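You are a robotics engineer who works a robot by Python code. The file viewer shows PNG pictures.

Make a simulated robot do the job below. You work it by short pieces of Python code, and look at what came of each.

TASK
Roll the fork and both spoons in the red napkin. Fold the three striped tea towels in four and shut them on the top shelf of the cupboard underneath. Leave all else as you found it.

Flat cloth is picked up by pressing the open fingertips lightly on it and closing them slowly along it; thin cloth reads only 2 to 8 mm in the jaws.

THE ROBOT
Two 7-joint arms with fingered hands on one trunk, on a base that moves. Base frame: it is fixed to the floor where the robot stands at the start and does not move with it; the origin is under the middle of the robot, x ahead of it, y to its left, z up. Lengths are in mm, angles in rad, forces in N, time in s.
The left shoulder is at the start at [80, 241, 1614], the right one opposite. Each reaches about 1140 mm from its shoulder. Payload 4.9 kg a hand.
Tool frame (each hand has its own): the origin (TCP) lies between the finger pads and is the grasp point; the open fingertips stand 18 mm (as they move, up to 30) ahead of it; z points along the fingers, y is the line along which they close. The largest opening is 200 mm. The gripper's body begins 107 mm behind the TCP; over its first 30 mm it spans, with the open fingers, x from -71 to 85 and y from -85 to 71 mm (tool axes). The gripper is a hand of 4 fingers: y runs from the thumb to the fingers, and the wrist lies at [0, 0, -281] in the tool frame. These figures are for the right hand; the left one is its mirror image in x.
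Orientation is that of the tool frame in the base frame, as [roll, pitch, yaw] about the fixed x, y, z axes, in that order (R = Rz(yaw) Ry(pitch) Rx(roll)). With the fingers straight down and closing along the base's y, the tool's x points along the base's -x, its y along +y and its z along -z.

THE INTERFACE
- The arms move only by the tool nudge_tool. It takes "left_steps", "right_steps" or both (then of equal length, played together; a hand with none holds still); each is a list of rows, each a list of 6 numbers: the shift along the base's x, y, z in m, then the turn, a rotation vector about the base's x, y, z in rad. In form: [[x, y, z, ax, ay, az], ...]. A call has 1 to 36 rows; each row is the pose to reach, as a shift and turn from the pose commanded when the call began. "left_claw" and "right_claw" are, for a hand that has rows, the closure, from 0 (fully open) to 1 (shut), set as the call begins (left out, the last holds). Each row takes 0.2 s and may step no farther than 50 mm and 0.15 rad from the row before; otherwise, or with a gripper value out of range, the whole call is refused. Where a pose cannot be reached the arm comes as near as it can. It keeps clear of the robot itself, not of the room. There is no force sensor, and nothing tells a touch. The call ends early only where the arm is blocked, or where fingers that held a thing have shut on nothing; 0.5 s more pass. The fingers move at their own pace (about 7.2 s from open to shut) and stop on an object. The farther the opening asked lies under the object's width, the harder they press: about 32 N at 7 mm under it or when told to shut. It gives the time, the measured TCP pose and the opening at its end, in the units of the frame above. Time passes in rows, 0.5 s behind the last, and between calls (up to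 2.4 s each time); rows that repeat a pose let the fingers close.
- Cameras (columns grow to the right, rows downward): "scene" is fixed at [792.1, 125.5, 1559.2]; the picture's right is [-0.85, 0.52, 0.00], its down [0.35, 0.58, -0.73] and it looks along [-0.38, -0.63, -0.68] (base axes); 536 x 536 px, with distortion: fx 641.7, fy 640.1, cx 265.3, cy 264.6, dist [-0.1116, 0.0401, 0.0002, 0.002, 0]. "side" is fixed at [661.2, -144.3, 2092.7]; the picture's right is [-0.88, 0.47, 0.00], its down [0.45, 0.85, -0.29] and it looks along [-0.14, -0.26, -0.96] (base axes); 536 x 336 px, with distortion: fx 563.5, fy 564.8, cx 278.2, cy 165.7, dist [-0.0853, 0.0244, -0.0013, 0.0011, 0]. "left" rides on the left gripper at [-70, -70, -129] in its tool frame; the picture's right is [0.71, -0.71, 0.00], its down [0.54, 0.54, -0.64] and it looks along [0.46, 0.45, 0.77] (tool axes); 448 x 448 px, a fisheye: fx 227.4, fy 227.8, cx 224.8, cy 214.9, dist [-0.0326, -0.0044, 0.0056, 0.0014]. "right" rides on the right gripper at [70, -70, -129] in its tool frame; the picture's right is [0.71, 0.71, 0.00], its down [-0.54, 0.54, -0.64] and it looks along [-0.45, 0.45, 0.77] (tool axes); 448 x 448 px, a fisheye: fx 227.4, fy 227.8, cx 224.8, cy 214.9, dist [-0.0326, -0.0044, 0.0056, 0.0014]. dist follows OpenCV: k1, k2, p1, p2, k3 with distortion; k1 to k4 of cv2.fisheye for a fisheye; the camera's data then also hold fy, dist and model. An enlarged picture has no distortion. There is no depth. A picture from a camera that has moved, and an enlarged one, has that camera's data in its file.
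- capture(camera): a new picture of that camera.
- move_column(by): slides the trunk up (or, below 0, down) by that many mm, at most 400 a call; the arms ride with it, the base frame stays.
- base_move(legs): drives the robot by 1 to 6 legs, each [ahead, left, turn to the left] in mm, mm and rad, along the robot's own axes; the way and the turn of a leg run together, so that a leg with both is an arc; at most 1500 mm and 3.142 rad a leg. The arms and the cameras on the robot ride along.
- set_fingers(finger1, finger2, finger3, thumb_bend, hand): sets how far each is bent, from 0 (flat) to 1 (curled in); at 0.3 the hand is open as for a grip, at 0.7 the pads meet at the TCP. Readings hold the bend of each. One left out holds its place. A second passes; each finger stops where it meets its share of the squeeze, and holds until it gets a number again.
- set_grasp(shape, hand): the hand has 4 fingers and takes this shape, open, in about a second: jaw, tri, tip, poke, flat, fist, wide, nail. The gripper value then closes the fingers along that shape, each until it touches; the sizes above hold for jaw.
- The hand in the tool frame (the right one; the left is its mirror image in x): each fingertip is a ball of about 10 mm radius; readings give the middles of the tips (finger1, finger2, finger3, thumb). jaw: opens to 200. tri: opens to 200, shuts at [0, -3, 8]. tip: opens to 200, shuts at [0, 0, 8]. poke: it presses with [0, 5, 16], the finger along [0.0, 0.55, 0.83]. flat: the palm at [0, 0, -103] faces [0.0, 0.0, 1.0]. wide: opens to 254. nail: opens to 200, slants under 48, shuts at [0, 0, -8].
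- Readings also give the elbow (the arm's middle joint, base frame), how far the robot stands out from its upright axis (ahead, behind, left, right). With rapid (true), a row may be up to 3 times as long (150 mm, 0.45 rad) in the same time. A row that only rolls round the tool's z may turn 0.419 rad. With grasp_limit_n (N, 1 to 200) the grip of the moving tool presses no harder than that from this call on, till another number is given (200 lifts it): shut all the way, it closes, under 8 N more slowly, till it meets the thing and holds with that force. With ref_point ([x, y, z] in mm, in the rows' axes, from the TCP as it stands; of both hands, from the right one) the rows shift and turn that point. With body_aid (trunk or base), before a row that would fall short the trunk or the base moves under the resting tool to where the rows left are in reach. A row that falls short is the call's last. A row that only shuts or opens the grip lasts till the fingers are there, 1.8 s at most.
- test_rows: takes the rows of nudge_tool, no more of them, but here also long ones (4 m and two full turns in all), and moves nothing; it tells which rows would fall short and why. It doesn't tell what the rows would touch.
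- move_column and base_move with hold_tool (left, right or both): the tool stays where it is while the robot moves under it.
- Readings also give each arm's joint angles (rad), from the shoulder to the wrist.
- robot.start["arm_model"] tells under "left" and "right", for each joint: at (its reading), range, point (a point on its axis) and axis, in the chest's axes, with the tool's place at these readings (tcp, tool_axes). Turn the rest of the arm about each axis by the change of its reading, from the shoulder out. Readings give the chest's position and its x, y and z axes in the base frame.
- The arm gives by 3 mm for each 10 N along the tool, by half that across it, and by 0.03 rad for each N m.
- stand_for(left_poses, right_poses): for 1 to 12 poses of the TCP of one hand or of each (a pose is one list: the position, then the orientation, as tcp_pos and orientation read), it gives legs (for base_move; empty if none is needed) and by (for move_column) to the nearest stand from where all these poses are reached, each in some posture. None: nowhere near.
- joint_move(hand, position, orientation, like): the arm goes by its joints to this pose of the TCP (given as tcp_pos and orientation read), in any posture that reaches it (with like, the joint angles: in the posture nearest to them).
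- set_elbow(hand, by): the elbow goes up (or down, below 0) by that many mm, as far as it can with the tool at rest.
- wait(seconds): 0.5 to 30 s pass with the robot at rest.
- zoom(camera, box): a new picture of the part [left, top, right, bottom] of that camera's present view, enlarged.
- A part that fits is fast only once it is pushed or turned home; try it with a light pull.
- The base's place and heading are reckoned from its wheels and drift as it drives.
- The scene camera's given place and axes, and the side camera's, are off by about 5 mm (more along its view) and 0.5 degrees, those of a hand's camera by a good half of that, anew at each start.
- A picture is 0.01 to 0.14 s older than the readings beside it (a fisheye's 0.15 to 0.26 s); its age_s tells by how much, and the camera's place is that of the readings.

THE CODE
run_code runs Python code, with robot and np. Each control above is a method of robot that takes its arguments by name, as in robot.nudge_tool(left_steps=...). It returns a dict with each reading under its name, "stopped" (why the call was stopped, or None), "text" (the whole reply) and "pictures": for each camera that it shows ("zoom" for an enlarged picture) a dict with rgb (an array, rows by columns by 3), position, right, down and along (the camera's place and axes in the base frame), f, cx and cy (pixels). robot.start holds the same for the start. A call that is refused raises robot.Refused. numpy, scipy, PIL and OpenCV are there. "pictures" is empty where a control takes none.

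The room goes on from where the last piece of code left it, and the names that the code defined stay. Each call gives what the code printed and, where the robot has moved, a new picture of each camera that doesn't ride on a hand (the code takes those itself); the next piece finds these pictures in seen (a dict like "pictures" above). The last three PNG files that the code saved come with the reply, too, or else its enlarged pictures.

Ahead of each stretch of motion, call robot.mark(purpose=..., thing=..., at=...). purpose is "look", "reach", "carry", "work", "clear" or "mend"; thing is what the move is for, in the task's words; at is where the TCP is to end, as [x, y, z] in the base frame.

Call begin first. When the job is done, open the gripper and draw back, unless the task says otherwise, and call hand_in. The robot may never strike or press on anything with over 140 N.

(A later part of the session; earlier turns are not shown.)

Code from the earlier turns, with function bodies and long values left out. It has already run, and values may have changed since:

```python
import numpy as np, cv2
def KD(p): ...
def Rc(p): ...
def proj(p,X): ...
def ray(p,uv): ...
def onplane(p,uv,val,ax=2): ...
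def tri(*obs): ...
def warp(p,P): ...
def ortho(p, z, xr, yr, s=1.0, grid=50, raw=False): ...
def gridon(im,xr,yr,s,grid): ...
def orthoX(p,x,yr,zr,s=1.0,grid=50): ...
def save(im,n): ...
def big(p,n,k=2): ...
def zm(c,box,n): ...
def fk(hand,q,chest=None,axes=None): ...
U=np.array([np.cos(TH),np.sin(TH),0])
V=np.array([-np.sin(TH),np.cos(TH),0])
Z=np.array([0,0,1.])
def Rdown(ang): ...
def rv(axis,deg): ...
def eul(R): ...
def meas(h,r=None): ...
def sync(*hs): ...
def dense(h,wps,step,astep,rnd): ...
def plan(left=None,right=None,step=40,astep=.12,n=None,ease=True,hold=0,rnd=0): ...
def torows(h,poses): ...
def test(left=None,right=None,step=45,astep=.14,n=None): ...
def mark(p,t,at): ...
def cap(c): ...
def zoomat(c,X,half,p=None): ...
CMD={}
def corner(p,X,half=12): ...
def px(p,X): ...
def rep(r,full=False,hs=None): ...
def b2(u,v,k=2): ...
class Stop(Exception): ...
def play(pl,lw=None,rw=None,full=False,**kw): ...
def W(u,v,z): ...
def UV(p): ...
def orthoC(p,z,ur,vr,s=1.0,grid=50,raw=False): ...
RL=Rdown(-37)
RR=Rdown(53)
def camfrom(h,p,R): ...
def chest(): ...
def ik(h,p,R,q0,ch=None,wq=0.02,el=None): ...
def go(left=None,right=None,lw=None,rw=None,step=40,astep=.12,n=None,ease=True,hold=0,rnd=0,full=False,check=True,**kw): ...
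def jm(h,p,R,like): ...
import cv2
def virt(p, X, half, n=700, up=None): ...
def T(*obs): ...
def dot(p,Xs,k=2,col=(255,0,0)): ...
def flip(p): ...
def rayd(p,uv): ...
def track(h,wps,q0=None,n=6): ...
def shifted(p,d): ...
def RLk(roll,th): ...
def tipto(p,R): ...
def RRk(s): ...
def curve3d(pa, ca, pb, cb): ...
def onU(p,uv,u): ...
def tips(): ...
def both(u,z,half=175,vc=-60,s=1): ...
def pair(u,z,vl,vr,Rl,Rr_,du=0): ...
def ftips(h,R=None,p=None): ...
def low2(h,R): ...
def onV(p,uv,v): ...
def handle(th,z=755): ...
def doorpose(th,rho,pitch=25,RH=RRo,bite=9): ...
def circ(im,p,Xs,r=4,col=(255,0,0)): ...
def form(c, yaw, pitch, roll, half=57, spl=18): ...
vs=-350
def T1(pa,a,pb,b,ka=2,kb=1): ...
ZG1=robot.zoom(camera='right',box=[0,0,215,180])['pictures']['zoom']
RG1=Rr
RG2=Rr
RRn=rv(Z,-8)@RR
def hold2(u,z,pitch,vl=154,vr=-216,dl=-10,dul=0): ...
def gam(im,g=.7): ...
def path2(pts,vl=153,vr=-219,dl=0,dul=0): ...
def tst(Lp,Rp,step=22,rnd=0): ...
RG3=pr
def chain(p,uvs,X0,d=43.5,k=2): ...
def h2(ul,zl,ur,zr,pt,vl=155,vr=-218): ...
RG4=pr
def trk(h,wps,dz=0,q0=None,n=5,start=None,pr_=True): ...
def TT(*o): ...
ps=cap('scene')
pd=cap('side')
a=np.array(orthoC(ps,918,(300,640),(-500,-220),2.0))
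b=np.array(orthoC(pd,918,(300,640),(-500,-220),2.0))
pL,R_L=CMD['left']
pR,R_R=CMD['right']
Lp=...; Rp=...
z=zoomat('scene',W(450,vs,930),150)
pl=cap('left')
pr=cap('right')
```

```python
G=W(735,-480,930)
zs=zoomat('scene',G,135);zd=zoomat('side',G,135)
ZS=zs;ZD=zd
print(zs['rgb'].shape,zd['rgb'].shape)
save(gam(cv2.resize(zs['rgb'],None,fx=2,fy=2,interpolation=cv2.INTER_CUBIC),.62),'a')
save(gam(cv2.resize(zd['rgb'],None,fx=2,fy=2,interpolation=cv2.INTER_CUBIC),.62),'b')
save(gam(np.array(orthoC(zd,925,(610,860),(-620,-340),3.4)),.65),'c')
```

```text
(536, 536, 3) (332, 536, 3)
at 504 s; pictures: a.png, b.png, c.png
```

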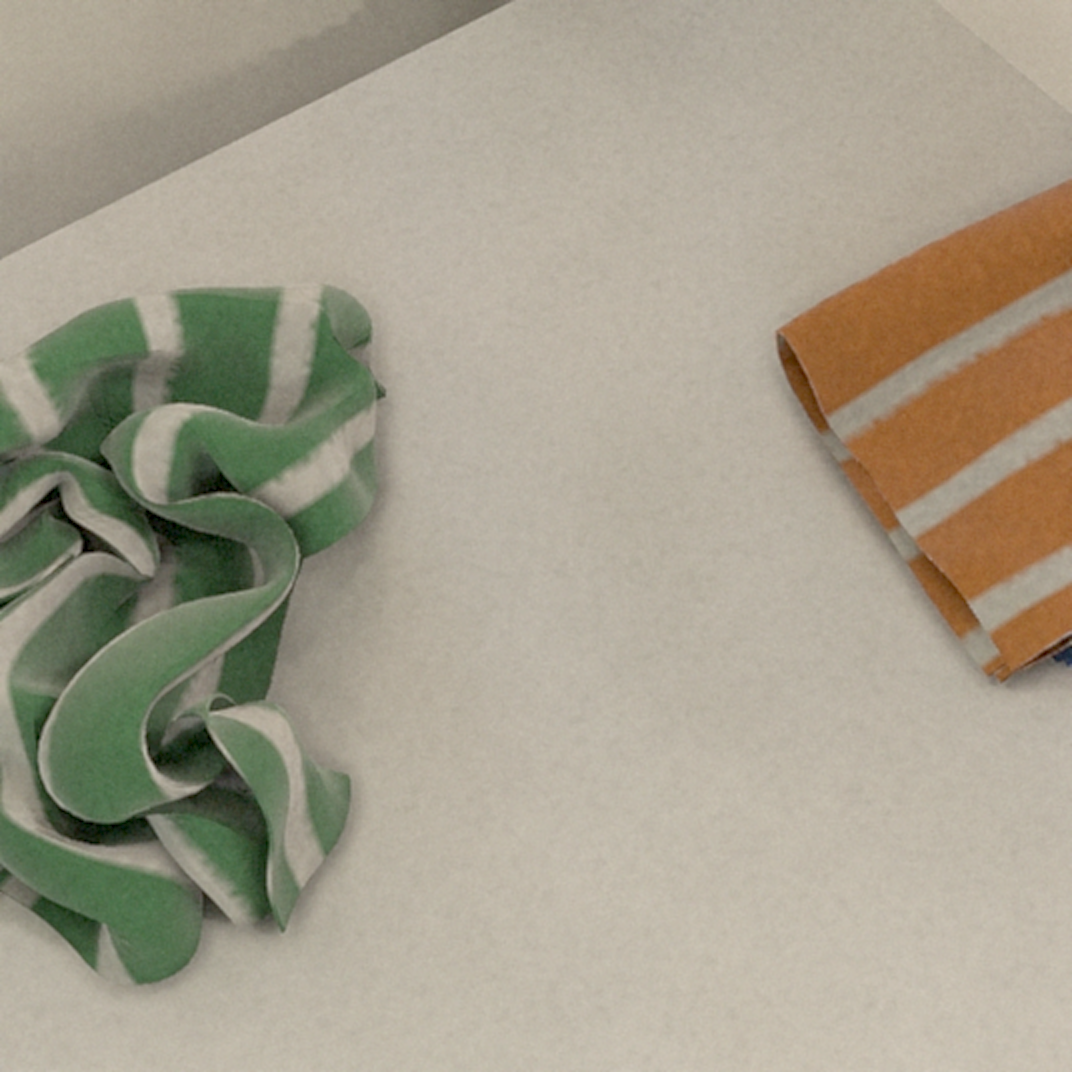

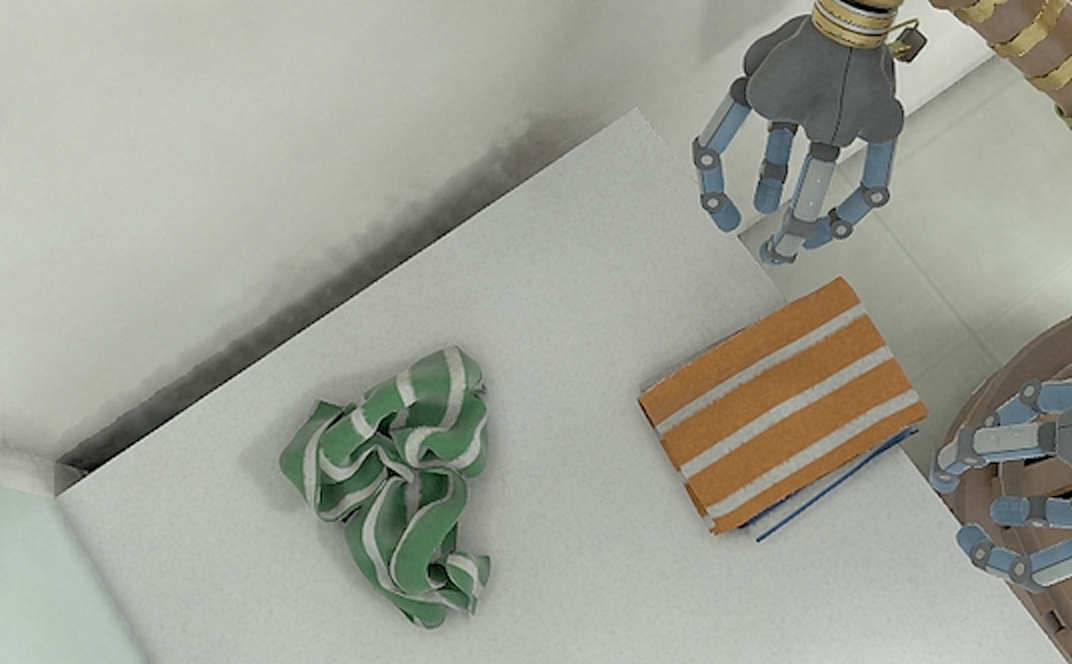

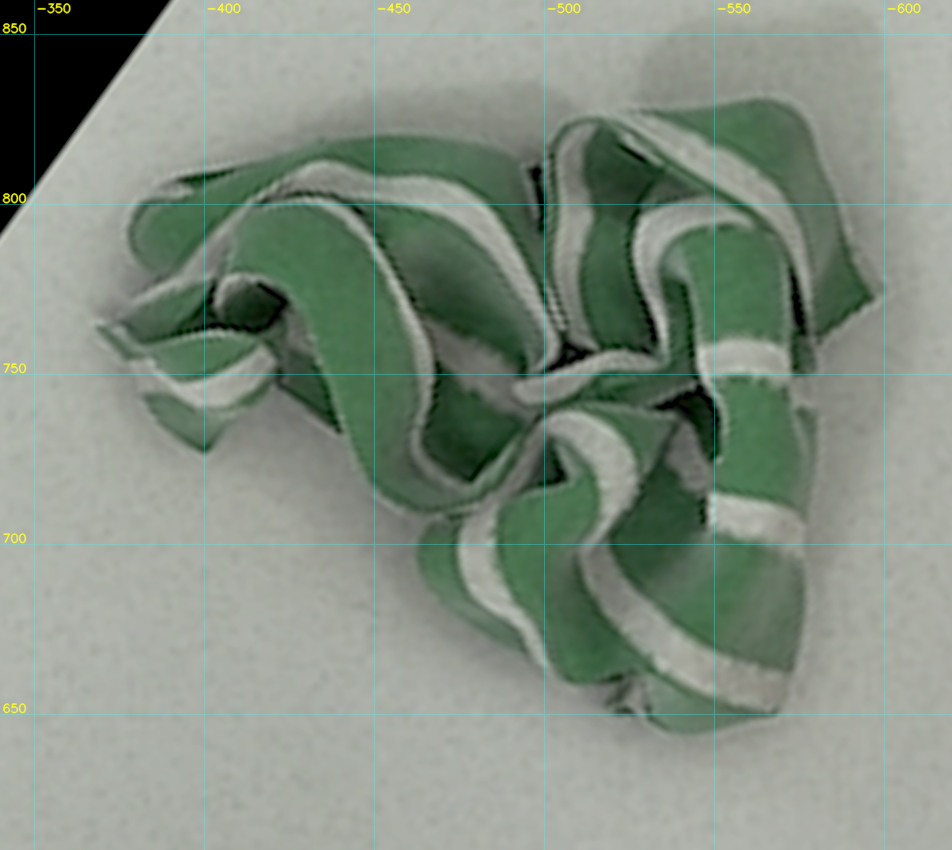

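```python
C0=W(755,-390,925)
z1=zoomat('scene',C0,55);ZS1=z1
save(gam(cv2.resize(z1['rgb'],None,fx=1.8,fy=1.8,interpolation=cv2.INTER_CUBIC),.62),'a')
ims=[gam(virt(p,C0,70,n=480)['rgb'],.62) for p in (RG1,RG2,RG3,RG4)]
save(np.vstack([np.hstack(ims[:2]),np.hstack(ims[2:])]),'b')
for p in (RG1,RG2,RG3,RG4,ZG1): print(UV(np.array(p['position'])).round())
save(gam(cv2.resize(ZG1['rgb'],None,fx=2,fy=2,interpolation=cv2.INTER_CUBIC),.62),'c')
```

```text
[ 770. -350. 1103.]
[ 690. -335. 1092.]
[ 583. -206. 1048.]
[ 550. -205. 1136.]
[ 770. -350. 1103.]
at 504 s; pictures: a.png, b.png, c.png
```

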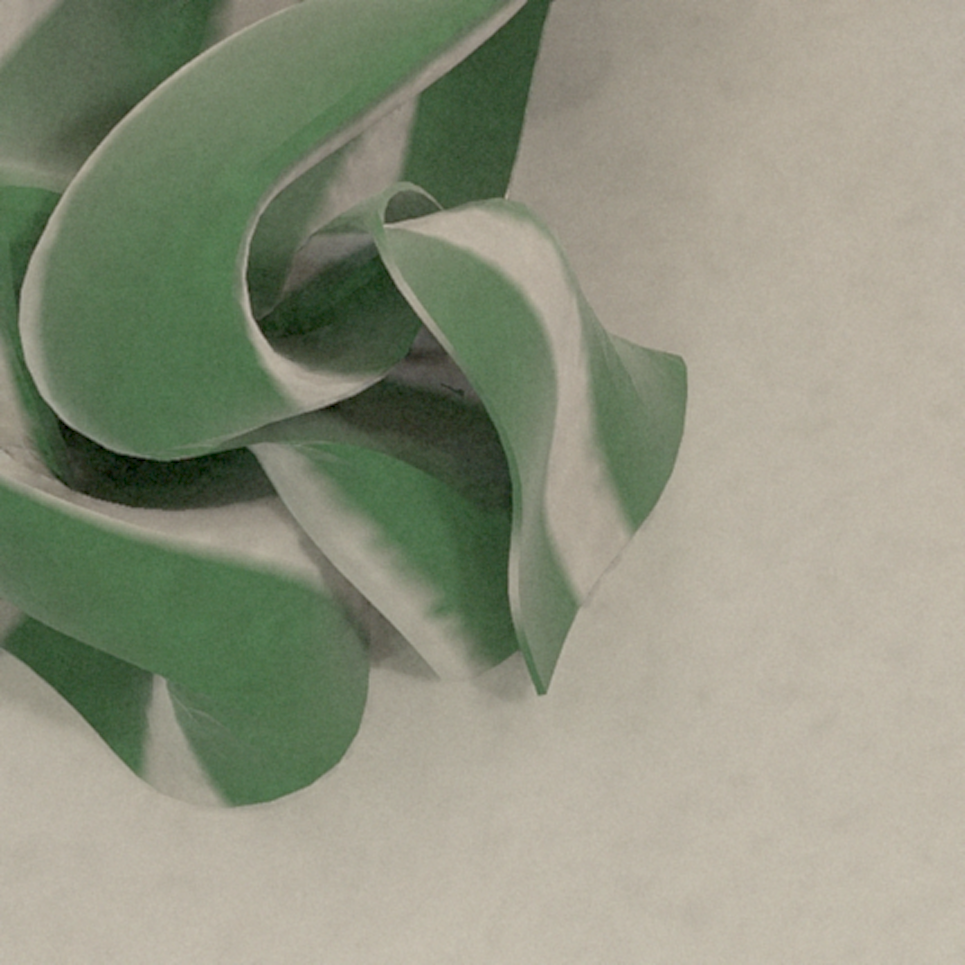

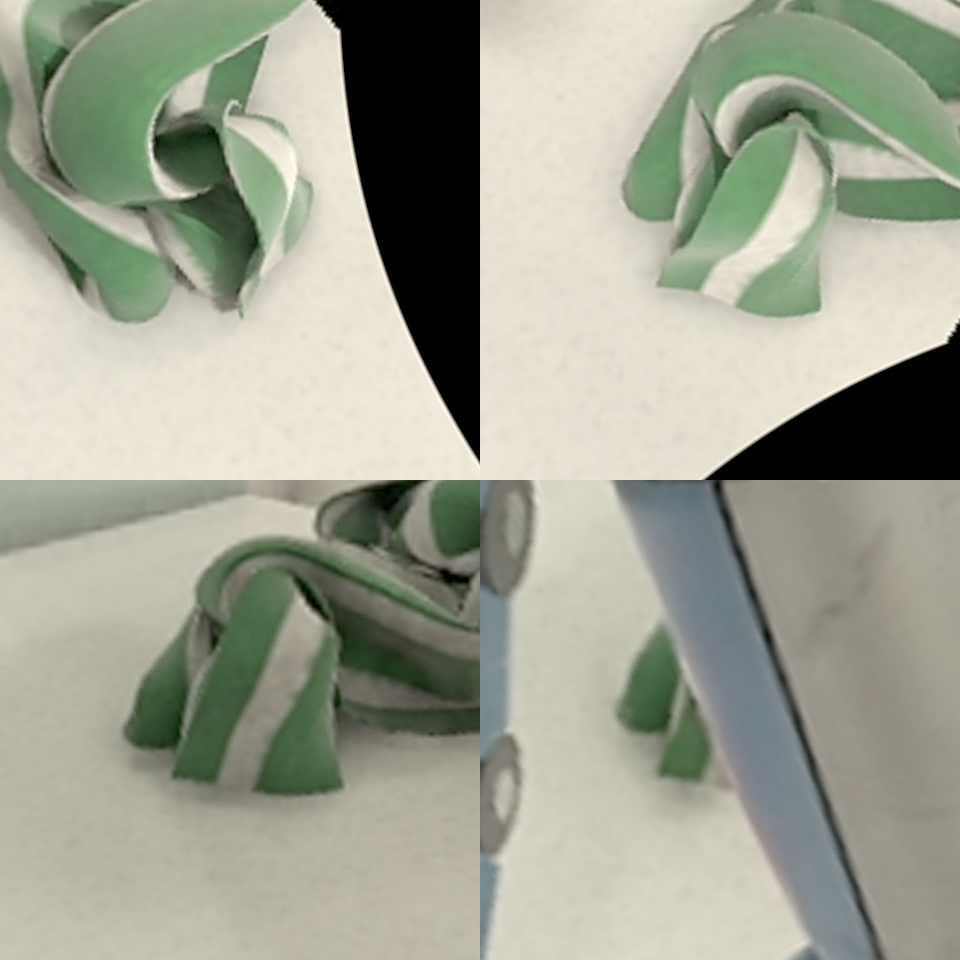

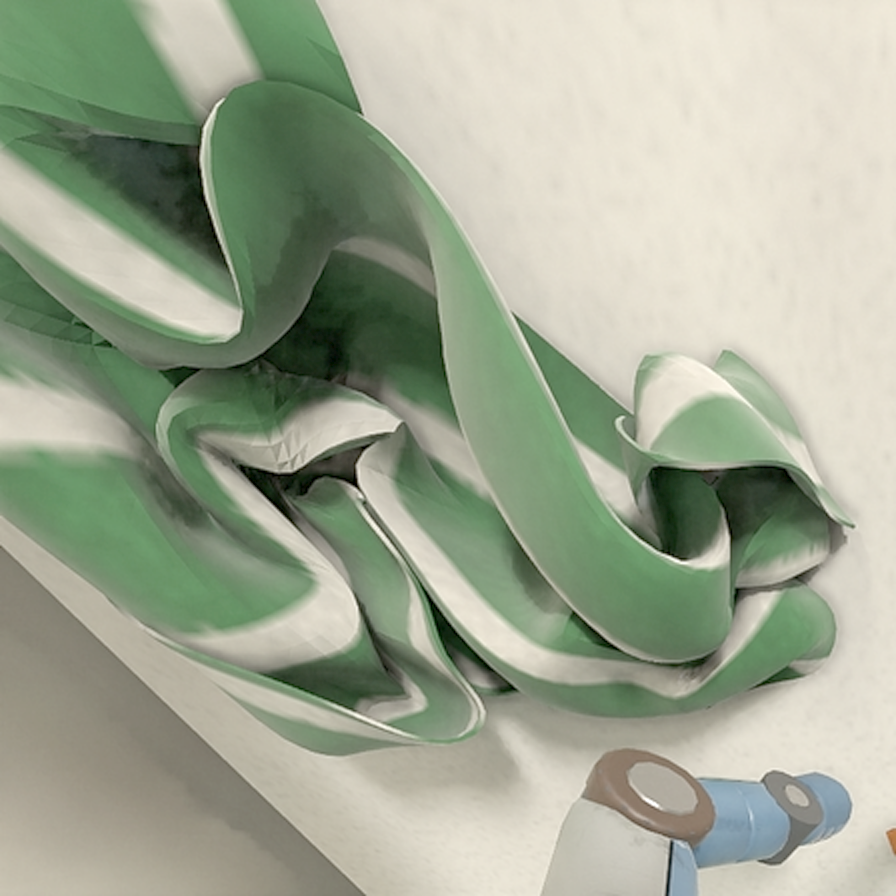

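```python
v1,v2,v3,v4=[virt(p,C0,70,n=480) for p in (RG1,RG2,RG3,RG4)]
def s18(x,y): return ((x+.5)/1.8-.5,(y+.5)/1.8-.5)
def tr3(*o):
    r=tri(*o);return UV(r[0]).round(1),r[1]
print('A',tr3((v1,(242,318)),(v2,(658-480,286)),(v3,(172,777-480)),(ZS1,s18(541,695))))
print('A hand',tr3((v1,(242,318)),(v2,(658-480,286)),(v3,(172,777-480)),(ZG1,b2(854,526))))
print('stripe@cross hem',tr3((v2,(720-480,299)),(v3,(236,787-480)),(ZS1,s18(608,572))))
print('cross hem turn',tr3((v2,(820-480,310)),(v3,(343,788-480)),(v1,(311,183)),(ZS1,s18(684,358))))
print('top of long hem',tr3((v1,(228,112)),(v2,(793-480,116)),(v3,(272,568-480)),(ZS1,s18(382,222))))
print('long hem mid',tr3((v1,(240,178)),(v3,(222,640-480)),(ZS1,s18(470,385))))
print('fold behind',tr3((v1,(130,322)),(v2,(626-480,195)),(v3,(125,738-480))))
```

```text
A (array([ 762.3, -369.6,  910.2]), [0.7, 1.4, 1.3, 1.9])
A hand (array([ 761.8, -369.7,  911.3]), [0.2, 1.2, 0.9, 0.4])
stripe@cross hem (array([ 747.8, -381.3,  907.6]), [2.1, 1.3, 2.0])
cross hem turn (array([ 725.4, -403. ,  907.4]), [1.7, 1.1, 0.9, 2.0])
top of long hem (array([ 753.1, -407.1,  968.2]), [3.5, 3.4, 4.1, 3.0])
long hem mid (array([ 754.9, -391.3,  950.8]), [8.4, 6.1, 3.6])
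fold behind (array([ 795. , -381.2,  908.5]), [0.5, 1.3, 1.4])
at 504 s; pictures: none, as the robot has not moved
```

```python
def curve3(pa,A,pb,B,z0=905,z1=1000):
    B=np.array(B,float);D=np.vstack([B[i]+(B[i+1]-B[i])*s for i in range(len(B)-1) for s in np.linspace(0,1,30)])
    out=[]
    for a in A:
        best=None
        for zz in np.arange(z0,z1,.5):
            X=onplane(pa,a,zz);uv=np.array(proj(pb,X)).ravel();d=np.min(np.linalg.norm(D-uv,axis=1))
            if best is None or d<best[0]: best=(d,X)
        out.append(best[1]);print(np.round(a),UV(best[1]).round(),round(best[0],1))
    return out
A_=[b2(*x) for x in [(854,526),(820,497),(800,472),(770,464),(720,467),(670,466),(640,452)]]
print('v3');h3=curve3(ZG1,A_,v3,[(172,297),(180,255),(200,205),(222,155),(245,105),(268,88),(290,98)])
print('v2');h2_=curve3(ZG1,A_,v2,[(178,286),(188,255),(210,232),(230,190),(255,150),(285,125),(313,116)])
print('ridge v3');curve3(ZG1,[b2(*x) for x in [(728,560),(728,620),(700,660),(640,655),(560,590)]],v3,[(200,135),(197,110),(210,80),(250,58),(300,58),(350,80)])
print('hollow floor',[UV(onplane(ZG1,b2(*x),915)).round() for x in [(830,545),(810,575),(740,585),(835,625),(810,585)]])
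```

```text
v3
[427. 263.] [ 762. -370.  914.] 0.1
[410. 248.] [ 757. -376.  939.] 0.1
[400. 236.] [ 754. -378.  950.] 0.3
[385. 232.] [ 753. -384.  958.] 0.6
[360. 233.] [ 755. -393.  966.] 0.4
[335. 233.] [ 755. -404.  967.] 0.1
[320. 226.] [ 752. -410.  964.] 6.6
v2
[427. 263.] [ 762. -370.  908.] 1.8
[410. 248.] [ 757. -376.  936.] 0.2
[400. 236.] [ 753. -379.  946.] 0.7
[385. 232.] [ 753. -384.  958.] 0.6
[360. 233.] [ 755. -393.  966.] 0.2
[335. 233.] [ 755. -403.  968.] 0.7
[320. 226.] [ 753. -409.  968.] 0.0
ridge v3
[364. 280.] [ 770. -395.  969.] 0.3
[364. 310.] [ 784. -402.  956.] 0.7
[350. 330.] [ 794. -414.  955.] 0.6
[320. 327.] [ 791. -428.  962.] 0.2
[280. 295.] [ 776. -441.  965.] 0.8
hollow floor [array([ 767., -378.,  915.]), array([ 775., -386.,  915.]), array([ 778., -410.,  915.]), array([ 789., -379.,  915.]), array([ 778., -386.,  915.])]
at 504 s; pictures: none, as the robot has not moved
```

```python
RgA=rv(V,-10)@rv(U,-40)@RL
print(UV(RgA[:,2]).round(2))
tA=W(754,-380,939)
pre=tipto(tA+W(0,55,14),RgA)
Lp=[tipto(W(560,-220,1030),rv(V,-22)@rv(U,-30)@RL),tipto(W(720,-285,985),RgA),pre]
Rw=tipto(W(600,-520,1080),rv(V,-25)@RRn)
Rp=[tipto(W(480,-490,1060),rv(V,-32)@rv(U,10)@RR),tipto(W(570,-515,1078),rv(V,-27)@RRn),Rw]
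print(tst(Lp,Rp,35))
q=trk('left',Lp+[tipto(tA,RgA),tipto(tA+W(-3,-7,0),RgA),tipto(W(760,-250,1080),rv(V,-25)@rv(U,-20)@RL),tipto(W(760,0,1170),rv(V,-35)@RL)])
q=trk('right',Rp)
```

```text
[ 0.1 -0.6 -0.8]
every row is in reach
l [ 556. -214. 1039.] [-0.42  0.09 -0.17  1.96  0.17 -1.43 -0.13] 0.0 0.0 [ 150.  205. 1111.]
l [ 718. -278.  993.] [-0.34  0.48 -0.06  1.26  0.56 -1.25 -0.35] 0.0 0.0 [ 307.  160. 1176.]
l [ 752. -318.  961.] [-0.38  0.62 -0.06  0.95  0.59 -1.1  -0.42] 0.0 0.0 [ 351.  133. 1213.]
l [ 752. -373.  947.] [-0.45  0.74 -0.06  0.71  0.61 -0.96 -0.44] 0.0 0.0 [ 377.   98. 1251.]
l [ 750. -380.  947.] [-0.46  0.75 -0.06  0.69  0.61 -0.95 -0.43] 0.0 0.0 [ 378.   94. 1253.]
l [ 756. -246. 1089.] [-0.37  0.54 -0.17  1.48  0.1  -1.46 -0.17] 0.0 0.0 [ 324.  143. 1190.]
l [ 754.   -0. 1179.] [-0.16  0.39 -0.19  1.95 -0.21 -1.78 -0.4 ] 0.0 0.0 [ 283.  204. 1155.]
r [ 474. -492. 1069.] [ 1.31  0.   -0.64  2.16  0.55 -1.84 -1.4 ] 0.0 0.0 [ 112. -265. 1107.]
r [ 565. -515. 1088.] [ 1.11  0.23 -0.74  2.04  0.38 -1.76 -0.98] 0.0 0.0 [ 163. -346. 1127.]
r [ 595. -520. 1090.] [ 1.05  0.33 -0.74  1.95  0.41 -1.76 -0.91] 0.0 0.0 [ 190. -374. 1141.]
at 504 s; pictures: scene, side
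```

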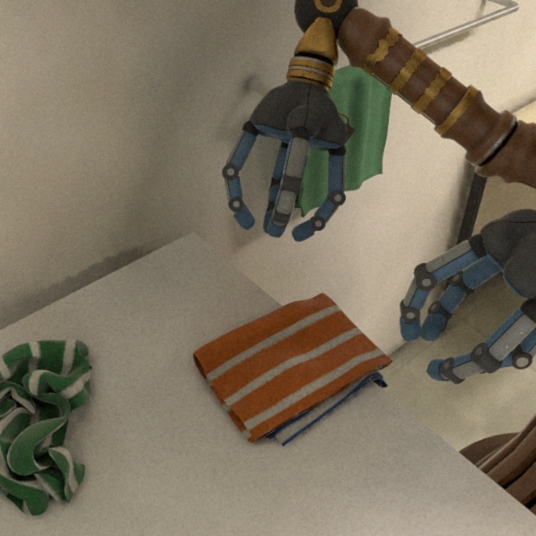

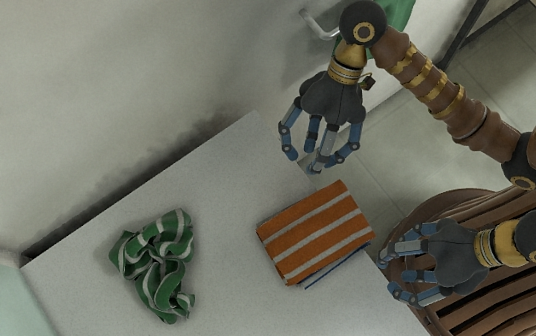

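```python
mark('reach','green tea towel, first corner',tA)
go(left=Lp,lw=38,step=38,full=True)
pl=cap('left');big(pl,'l')
z=zoomat('left',tA+W(0,20,0),75);ZL=z;save(gam(cv2.resize(z['rgb'],None,fx=2,fy=2,interpolation=cv2.INTER_CUBIC),.7),'lz')
z=zoomat('scene',C0,70);save(gam(cv2.resize(z['rgb'],None,fx=1.5,fy=1.5,interpolation=cv2.INTER_CUBIC),.7),'sz')
print(np.array([UV(x) for x in ftips('left')]).round())
```

```text
t=507.5 stopped=None
 l [789.5, -209.2, 960.3] err [0.0, 0.9, -1.0] 0.1deg w=37.0 elbow [347.0, 136.0, 1208.0] q [-0.36, 0.6, -0.08, 0.99, 0.6, -1.11, -0.41]
    tips [[-28.9, -0.4, 7.3], [-0.1, 29.4, 8.0], [28.0, 0.1, 8.1], [0.3, -28.3, 9.0]] bend [0.62, 0.62, 0.63, 0.63]
[[ 731. -338.  965.]
 [ 772. -339.  972.]
 [ 775. -308.  946.]
 [ 736. -308.  938.]]
at 507 s; pictures: scene, side, l.png, lz.png, sz.png
```

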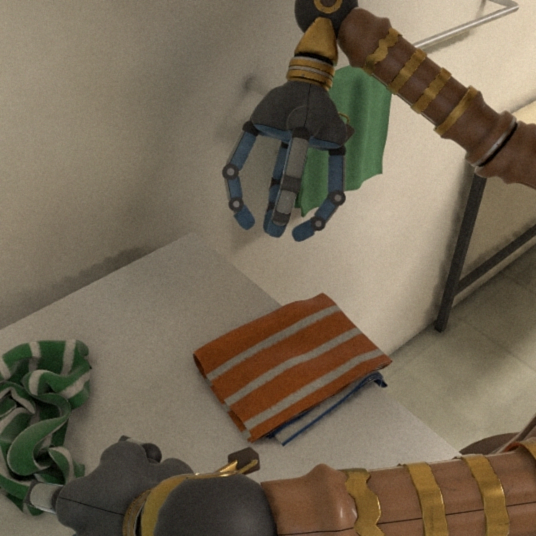

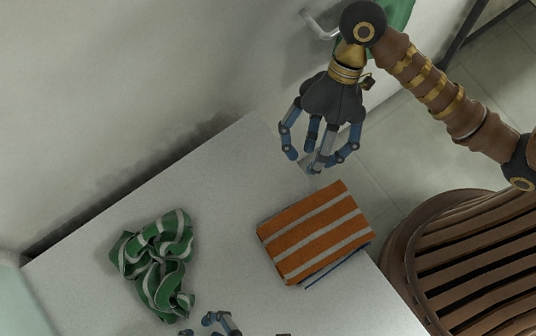

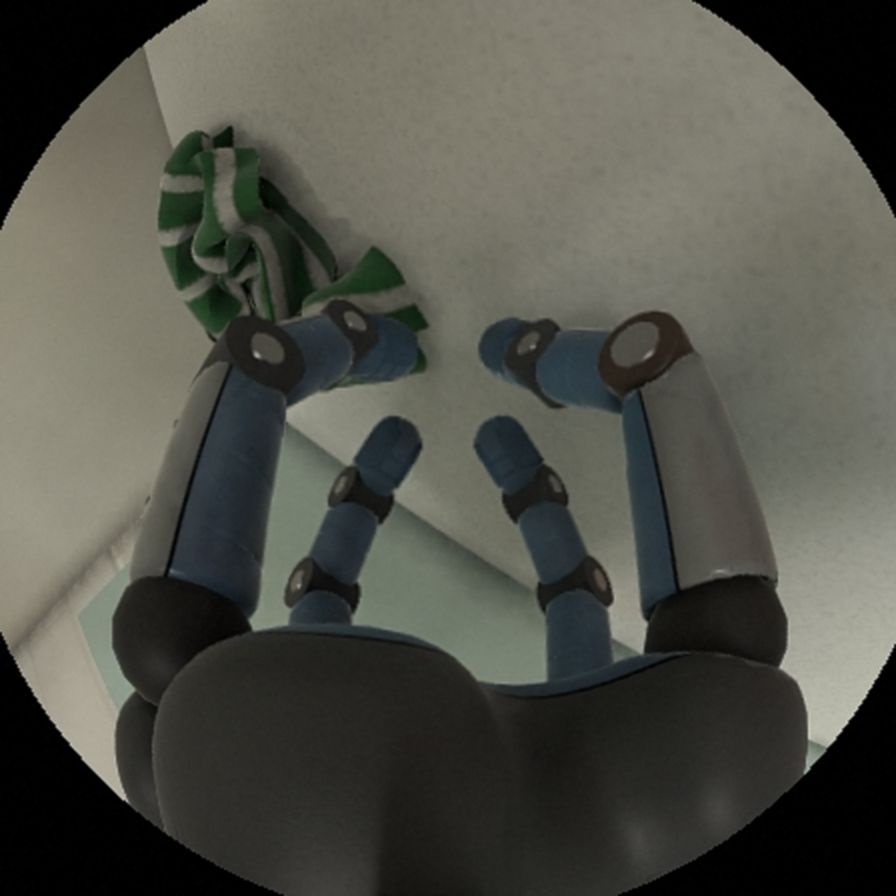

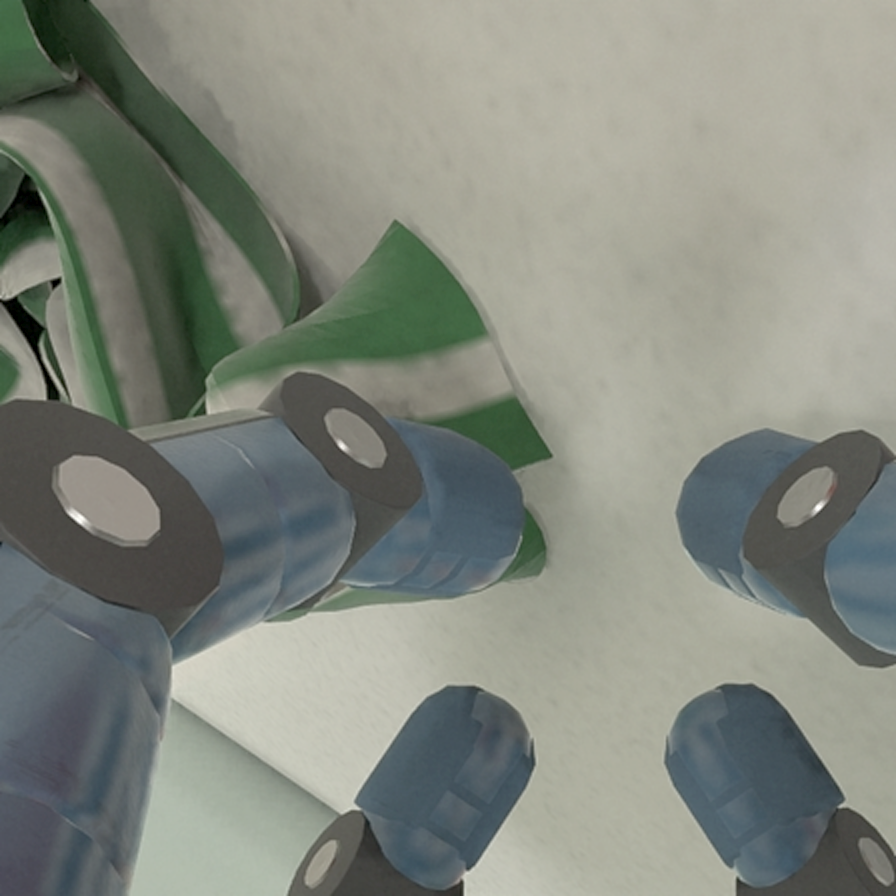

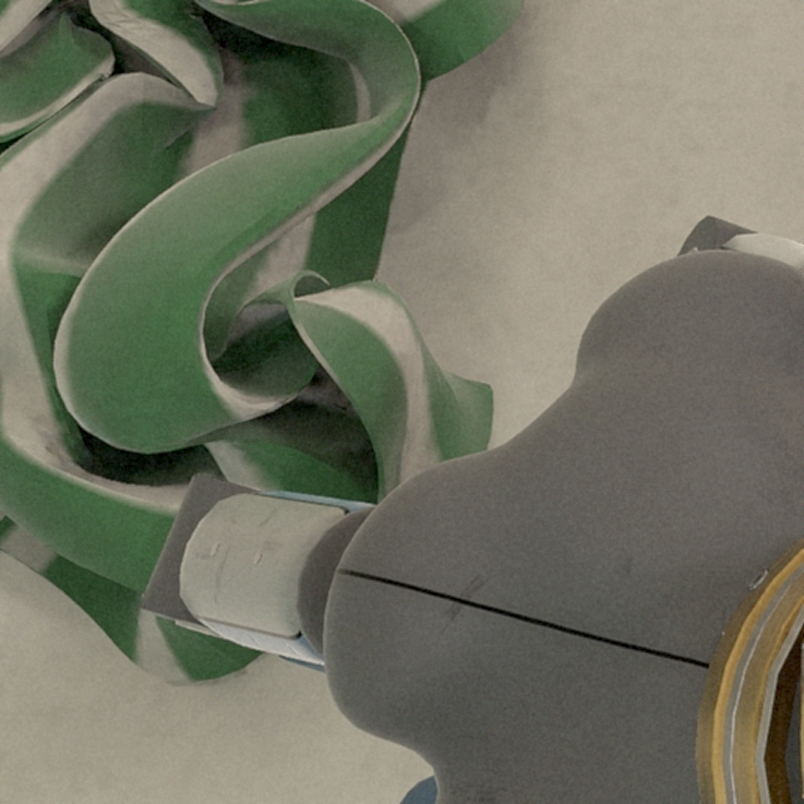

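```python
print([UV(onplane(ZL,b2(553,457),zz)).round(1) for zz in (912,915)],UV(onplane(ZL,b2(394,220),912)).round(1))
print(tr3((ZL,b2(553,457)),(ZG1,b2(854,526))),tr3((ZL,b2(553,457)),(ZS1,s18(541,695))))
```

```text
[array([ 764.7, -370.6,  912. ]), array([ 761.8, -367.4,  915. ])] [ 724.9 -401.4  912. ]
(array([ 762.6, -369. ,  913.9]), [0.5, 0.5]) (array([ 763. , -367.1,  913.7]), [1.4, 1.4])
at 507 s; pictures: none, as the robot has not moved
```

```python
go(left=[tipto(tA+W(0,28,3),RgA),tipto(tA,RgA)],step=10,full=True)
pl=cap('left');big(pl,'l')
z=zoomat('left',tA,70);save(gam(cv2.resize(z['rgb'],None,fx=2,fy=2,interpolation=cv2.INTER_CUBIC),.6),'lz')
```

```text
t=509.7 stopped=None
 l [797.2, -264.1, 946.1] err [0.1, 0.5, -1.2] 0.1deg w=37.0 elbow [372.0, 101.0, 1242.0] q [-0.44, 0.71, -0.08, 0.76, 0.61, -0.98, -0.42]
    tips [[-28.9, -0.4, 7.3], [-0.1, 29.4, 8.0], [28.0, 0.1, 8.1], [0.3, -28.3, 9.0]] bend [0.62, 0.62, 0.63, 0.63]
at 510 s; pictures: scene, side, l.png, lz.png
```

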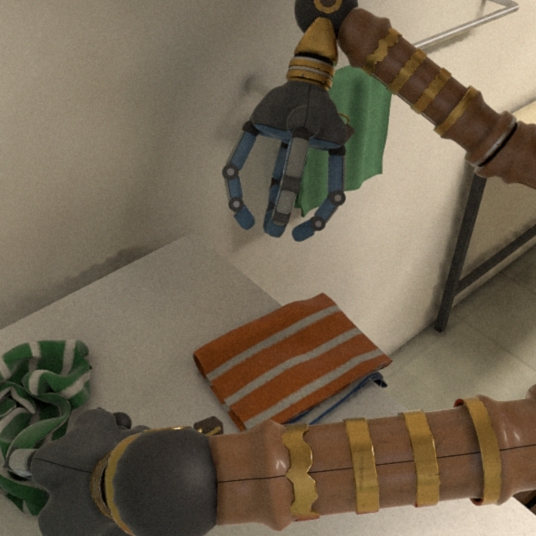

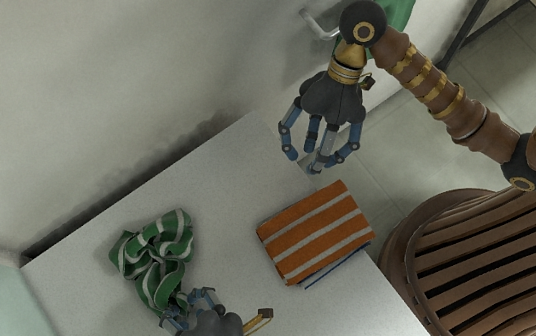

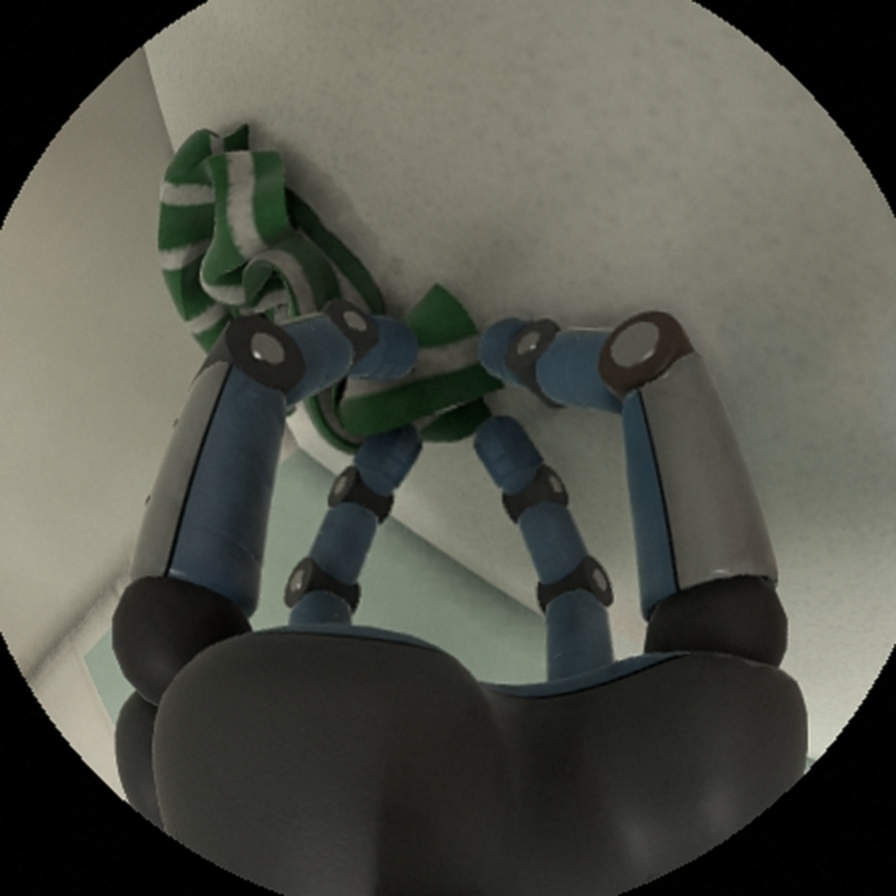

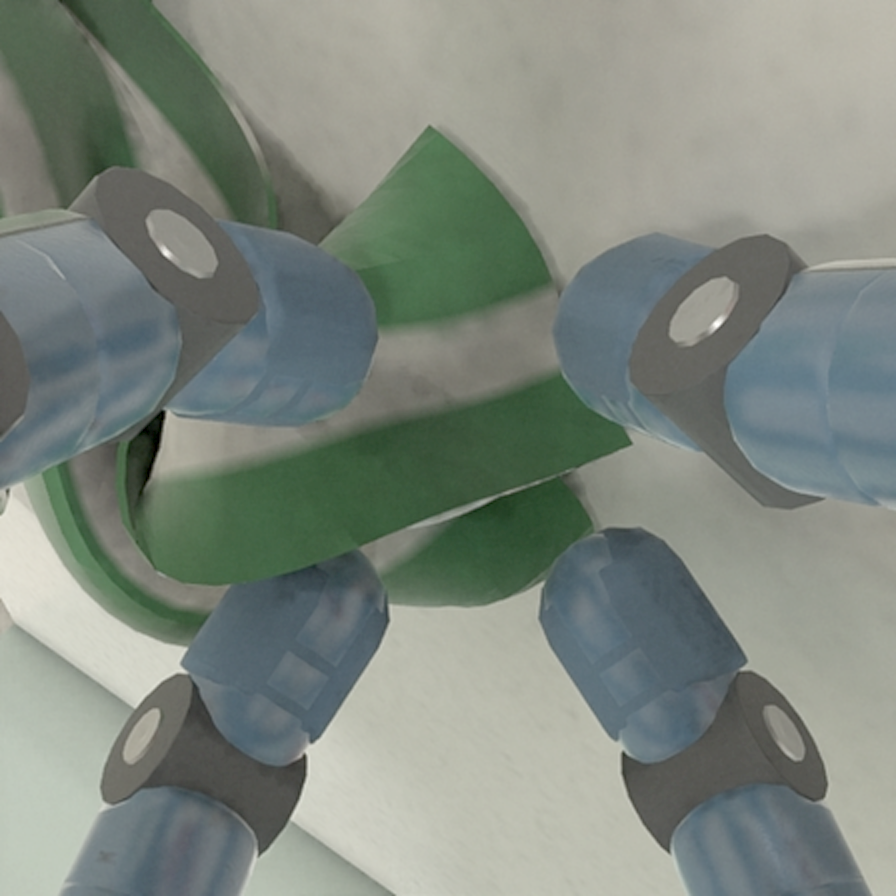

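```python
tB=tA+W(-2,-9,-2)
go(left=[tipto(tB,RgA)],lw=0,n=7,ease=False,hold=3,grasp_limit_n=6,full=True)
z=zoomat('left',tB,70);save(gam(cv2.resize(z['rgb'],None,fx=2,fy=2,interpolation=cv2.INTER_CUBIC),.6),'lz')
```

```text
t=512.2 stopped=None
 l [796.6, -272.9, 944.7] err [0.2, 0.9, -0.6] 0.1deg w=0.0 elbow [374.0, 96.0, 1247.0] q [-0.45, 0.73, -0.08, 0.74, 0.61, -0.96, -0.42]
    tips [[-10.3, 0.4, 13.0], [1.9, 14.4, 12.7], [8.9, 2.0, 12.6], [-0.4, -8.2, 12.0]] bend [0.66, 0.66, 0.67, 0.7]
at 512 s; pictures: scene, side, lz.png
```

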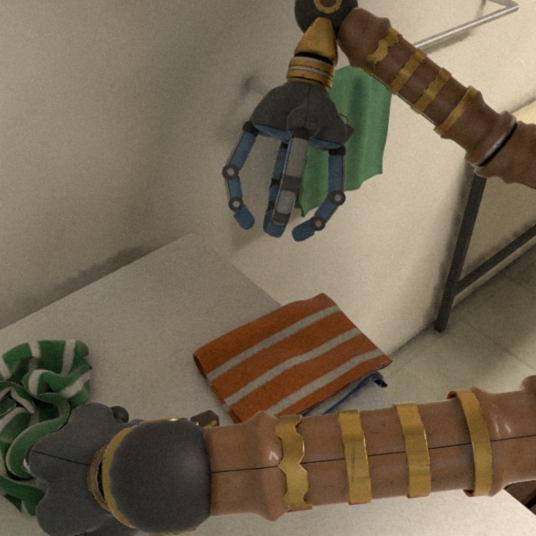

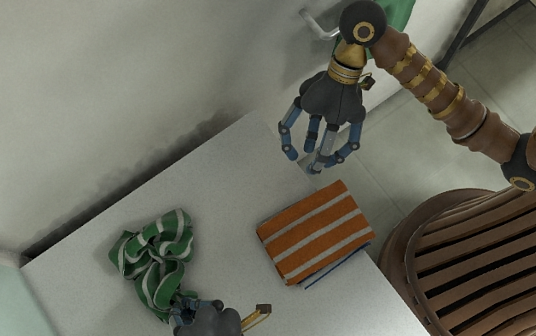

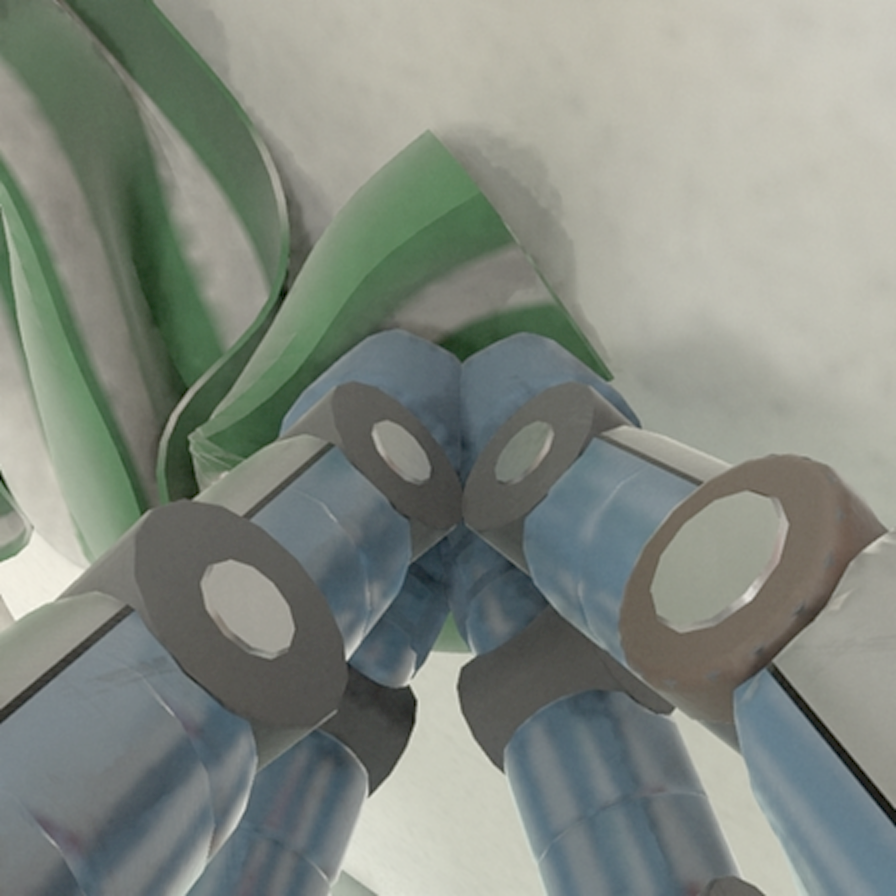

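```python
tC=tB+W(0,35,45)
mark('carry','green tea towel, first corner',tC)
go(left=[tipto(tB+W(0,4,8),RgA),tipto(tC,RgA)],lw=0,n=7,grasp_limit_n=15,full=True)
pl=cap('left');big(pl,'l')
z=zoomat('left',tC-Z*15,90);save(gam(cv2.resize(z['rgb'],None,fx=2,fy=2,interpolation=cv2.INTER_CUBIC),.6),'lz')
z=zoomat('side',W(750,-420,930),60);save(gam(cv2.resize(z['rgb'],None,fx=2,fy=2,interpolation=cv2.INTER_CUBIC),.6),'sz')
```

```text
t=514.3 stopped=None
 l [791.2, -238.2, 989.5] err [-0.3, 0.9, -0.8] 0.1deg w=0.0 elbow [354.0, 122.0, 1218.0] q [-0.4, 0.64, -0.09, 1.0, 0.57, -1.13, -0.34]
    tips [[-9.2, 2.6, 12.7], [2.1, 14.0, 12.6], [9.2, 1.9, 12.2], [0.3, -7.6, 11.5]] bend [0.66, 0.66, 0.67, 0.7]
at 515 s; pictures: scene, side, l.png, lz.png, sz.png
```

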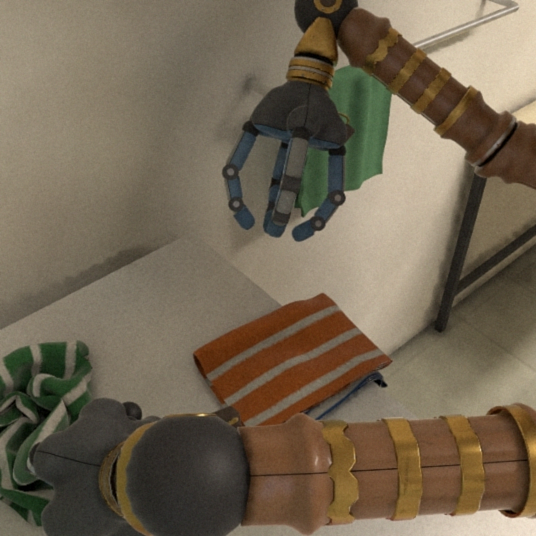

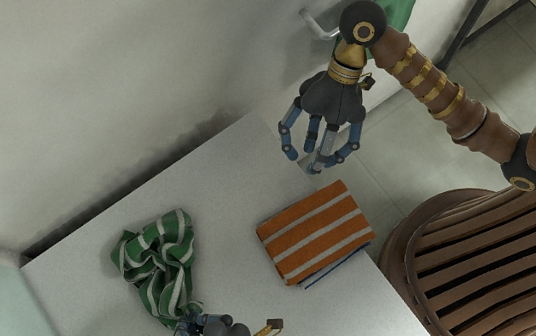

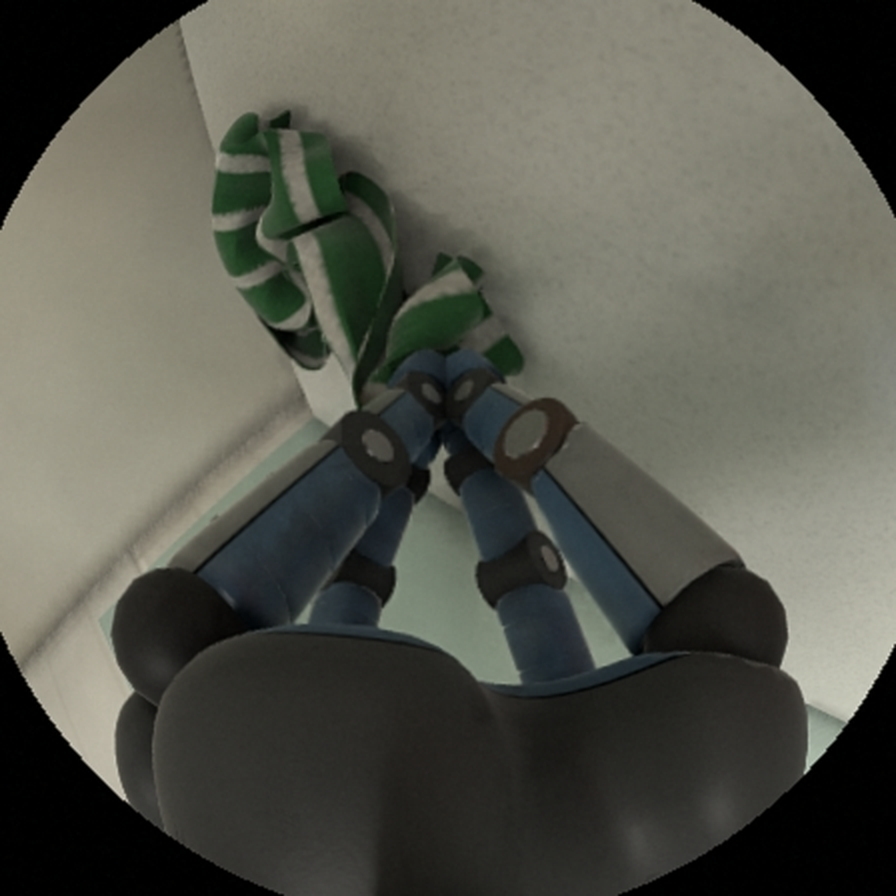

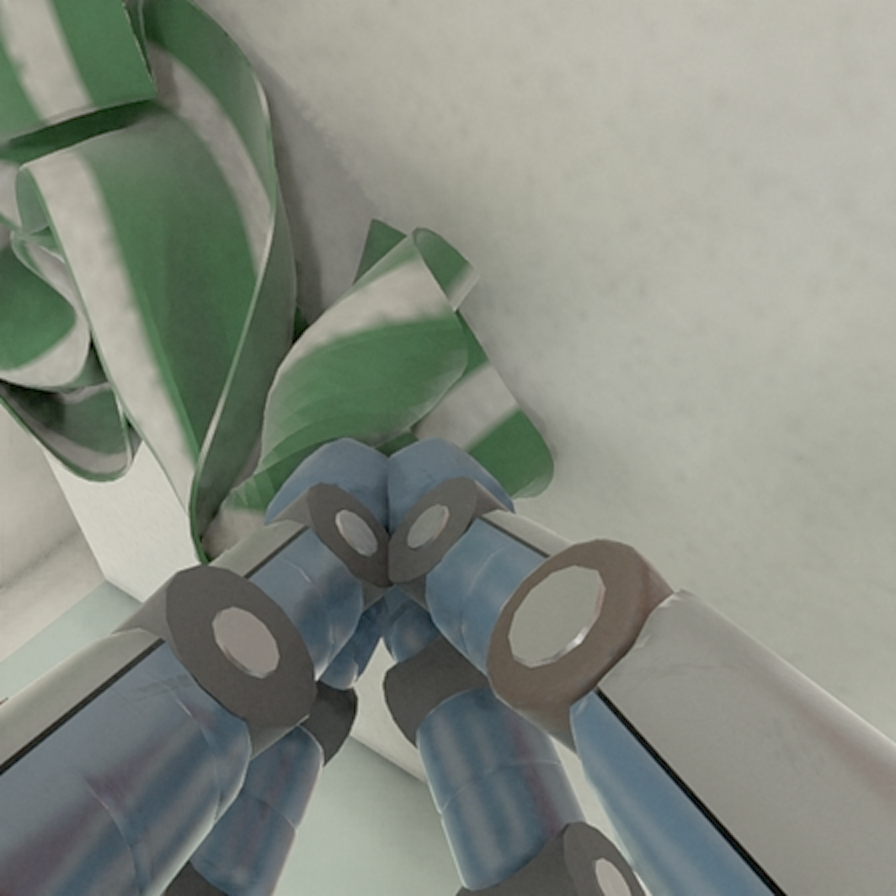

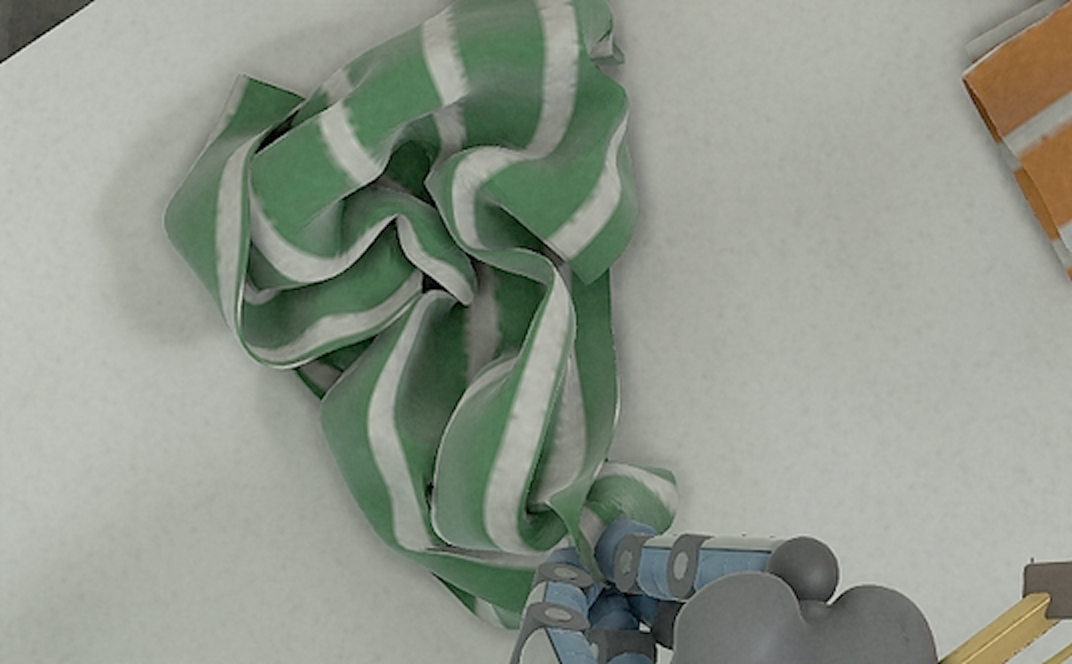

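```python
RA2=rv(V,-30)@rv(U,-18)@RL
Lp=[tipto(W(755,-260,1065),rv(V,-18)@rv(U,-32)@RL),tipto(W(762,-150,1125),rv(V,-25)@rv(U,-24)@RL),tipto(W(765,-60,1150),RA2)]
Rp=[tipto(W(470,-478,1058),rv(V,-33)@rv(U,12)@RR),tipto(W(550,-470,1075),rv(V,-28)@rv(U,5)@RRn),tipto(W(620,-450,1085),rv(V,-24)@RRn)]
print(tst(Lp,Rp,22))
mark('carry','green tea towel, first corner',Lp[-1][0])
go(left=Lp,right=Rp,rw=60,step=20)
pl=cap('left');pr=cap('right');big(pl,'l');big(pr,'r')
z=zoomat('scene',W(750,-380,950),170);save(gam(cv2.resize(z['rgb'],None,fx=1.7,fy=1.7,interpolation=cv2.INTER_CUBIC),.7),'sz')
```

```text
every row is in reach
t=521.8 stopped=None
 l [760.4, 50.8, 1158.9] err [0.1, 1.1, -0.2] 0.4deg w=0.0 elbow [285.0, 209.0, 1155.0] q [-0.13, 0.39, -0.11, 1.9, 0.15, -1.69, -0.42]
 r [671.5, -360.2, 1096.0] err [-0.7, -0.2, 1.0] 0.7deg w=59.6 elbow [198.0, -366.0, 1139.0] q [1.0, 0.33, -0.84, 2.01, 0.37, -1.79, -0.76]
at 523 s; pictures: scene, side, l.png, r.png, sz.png
```

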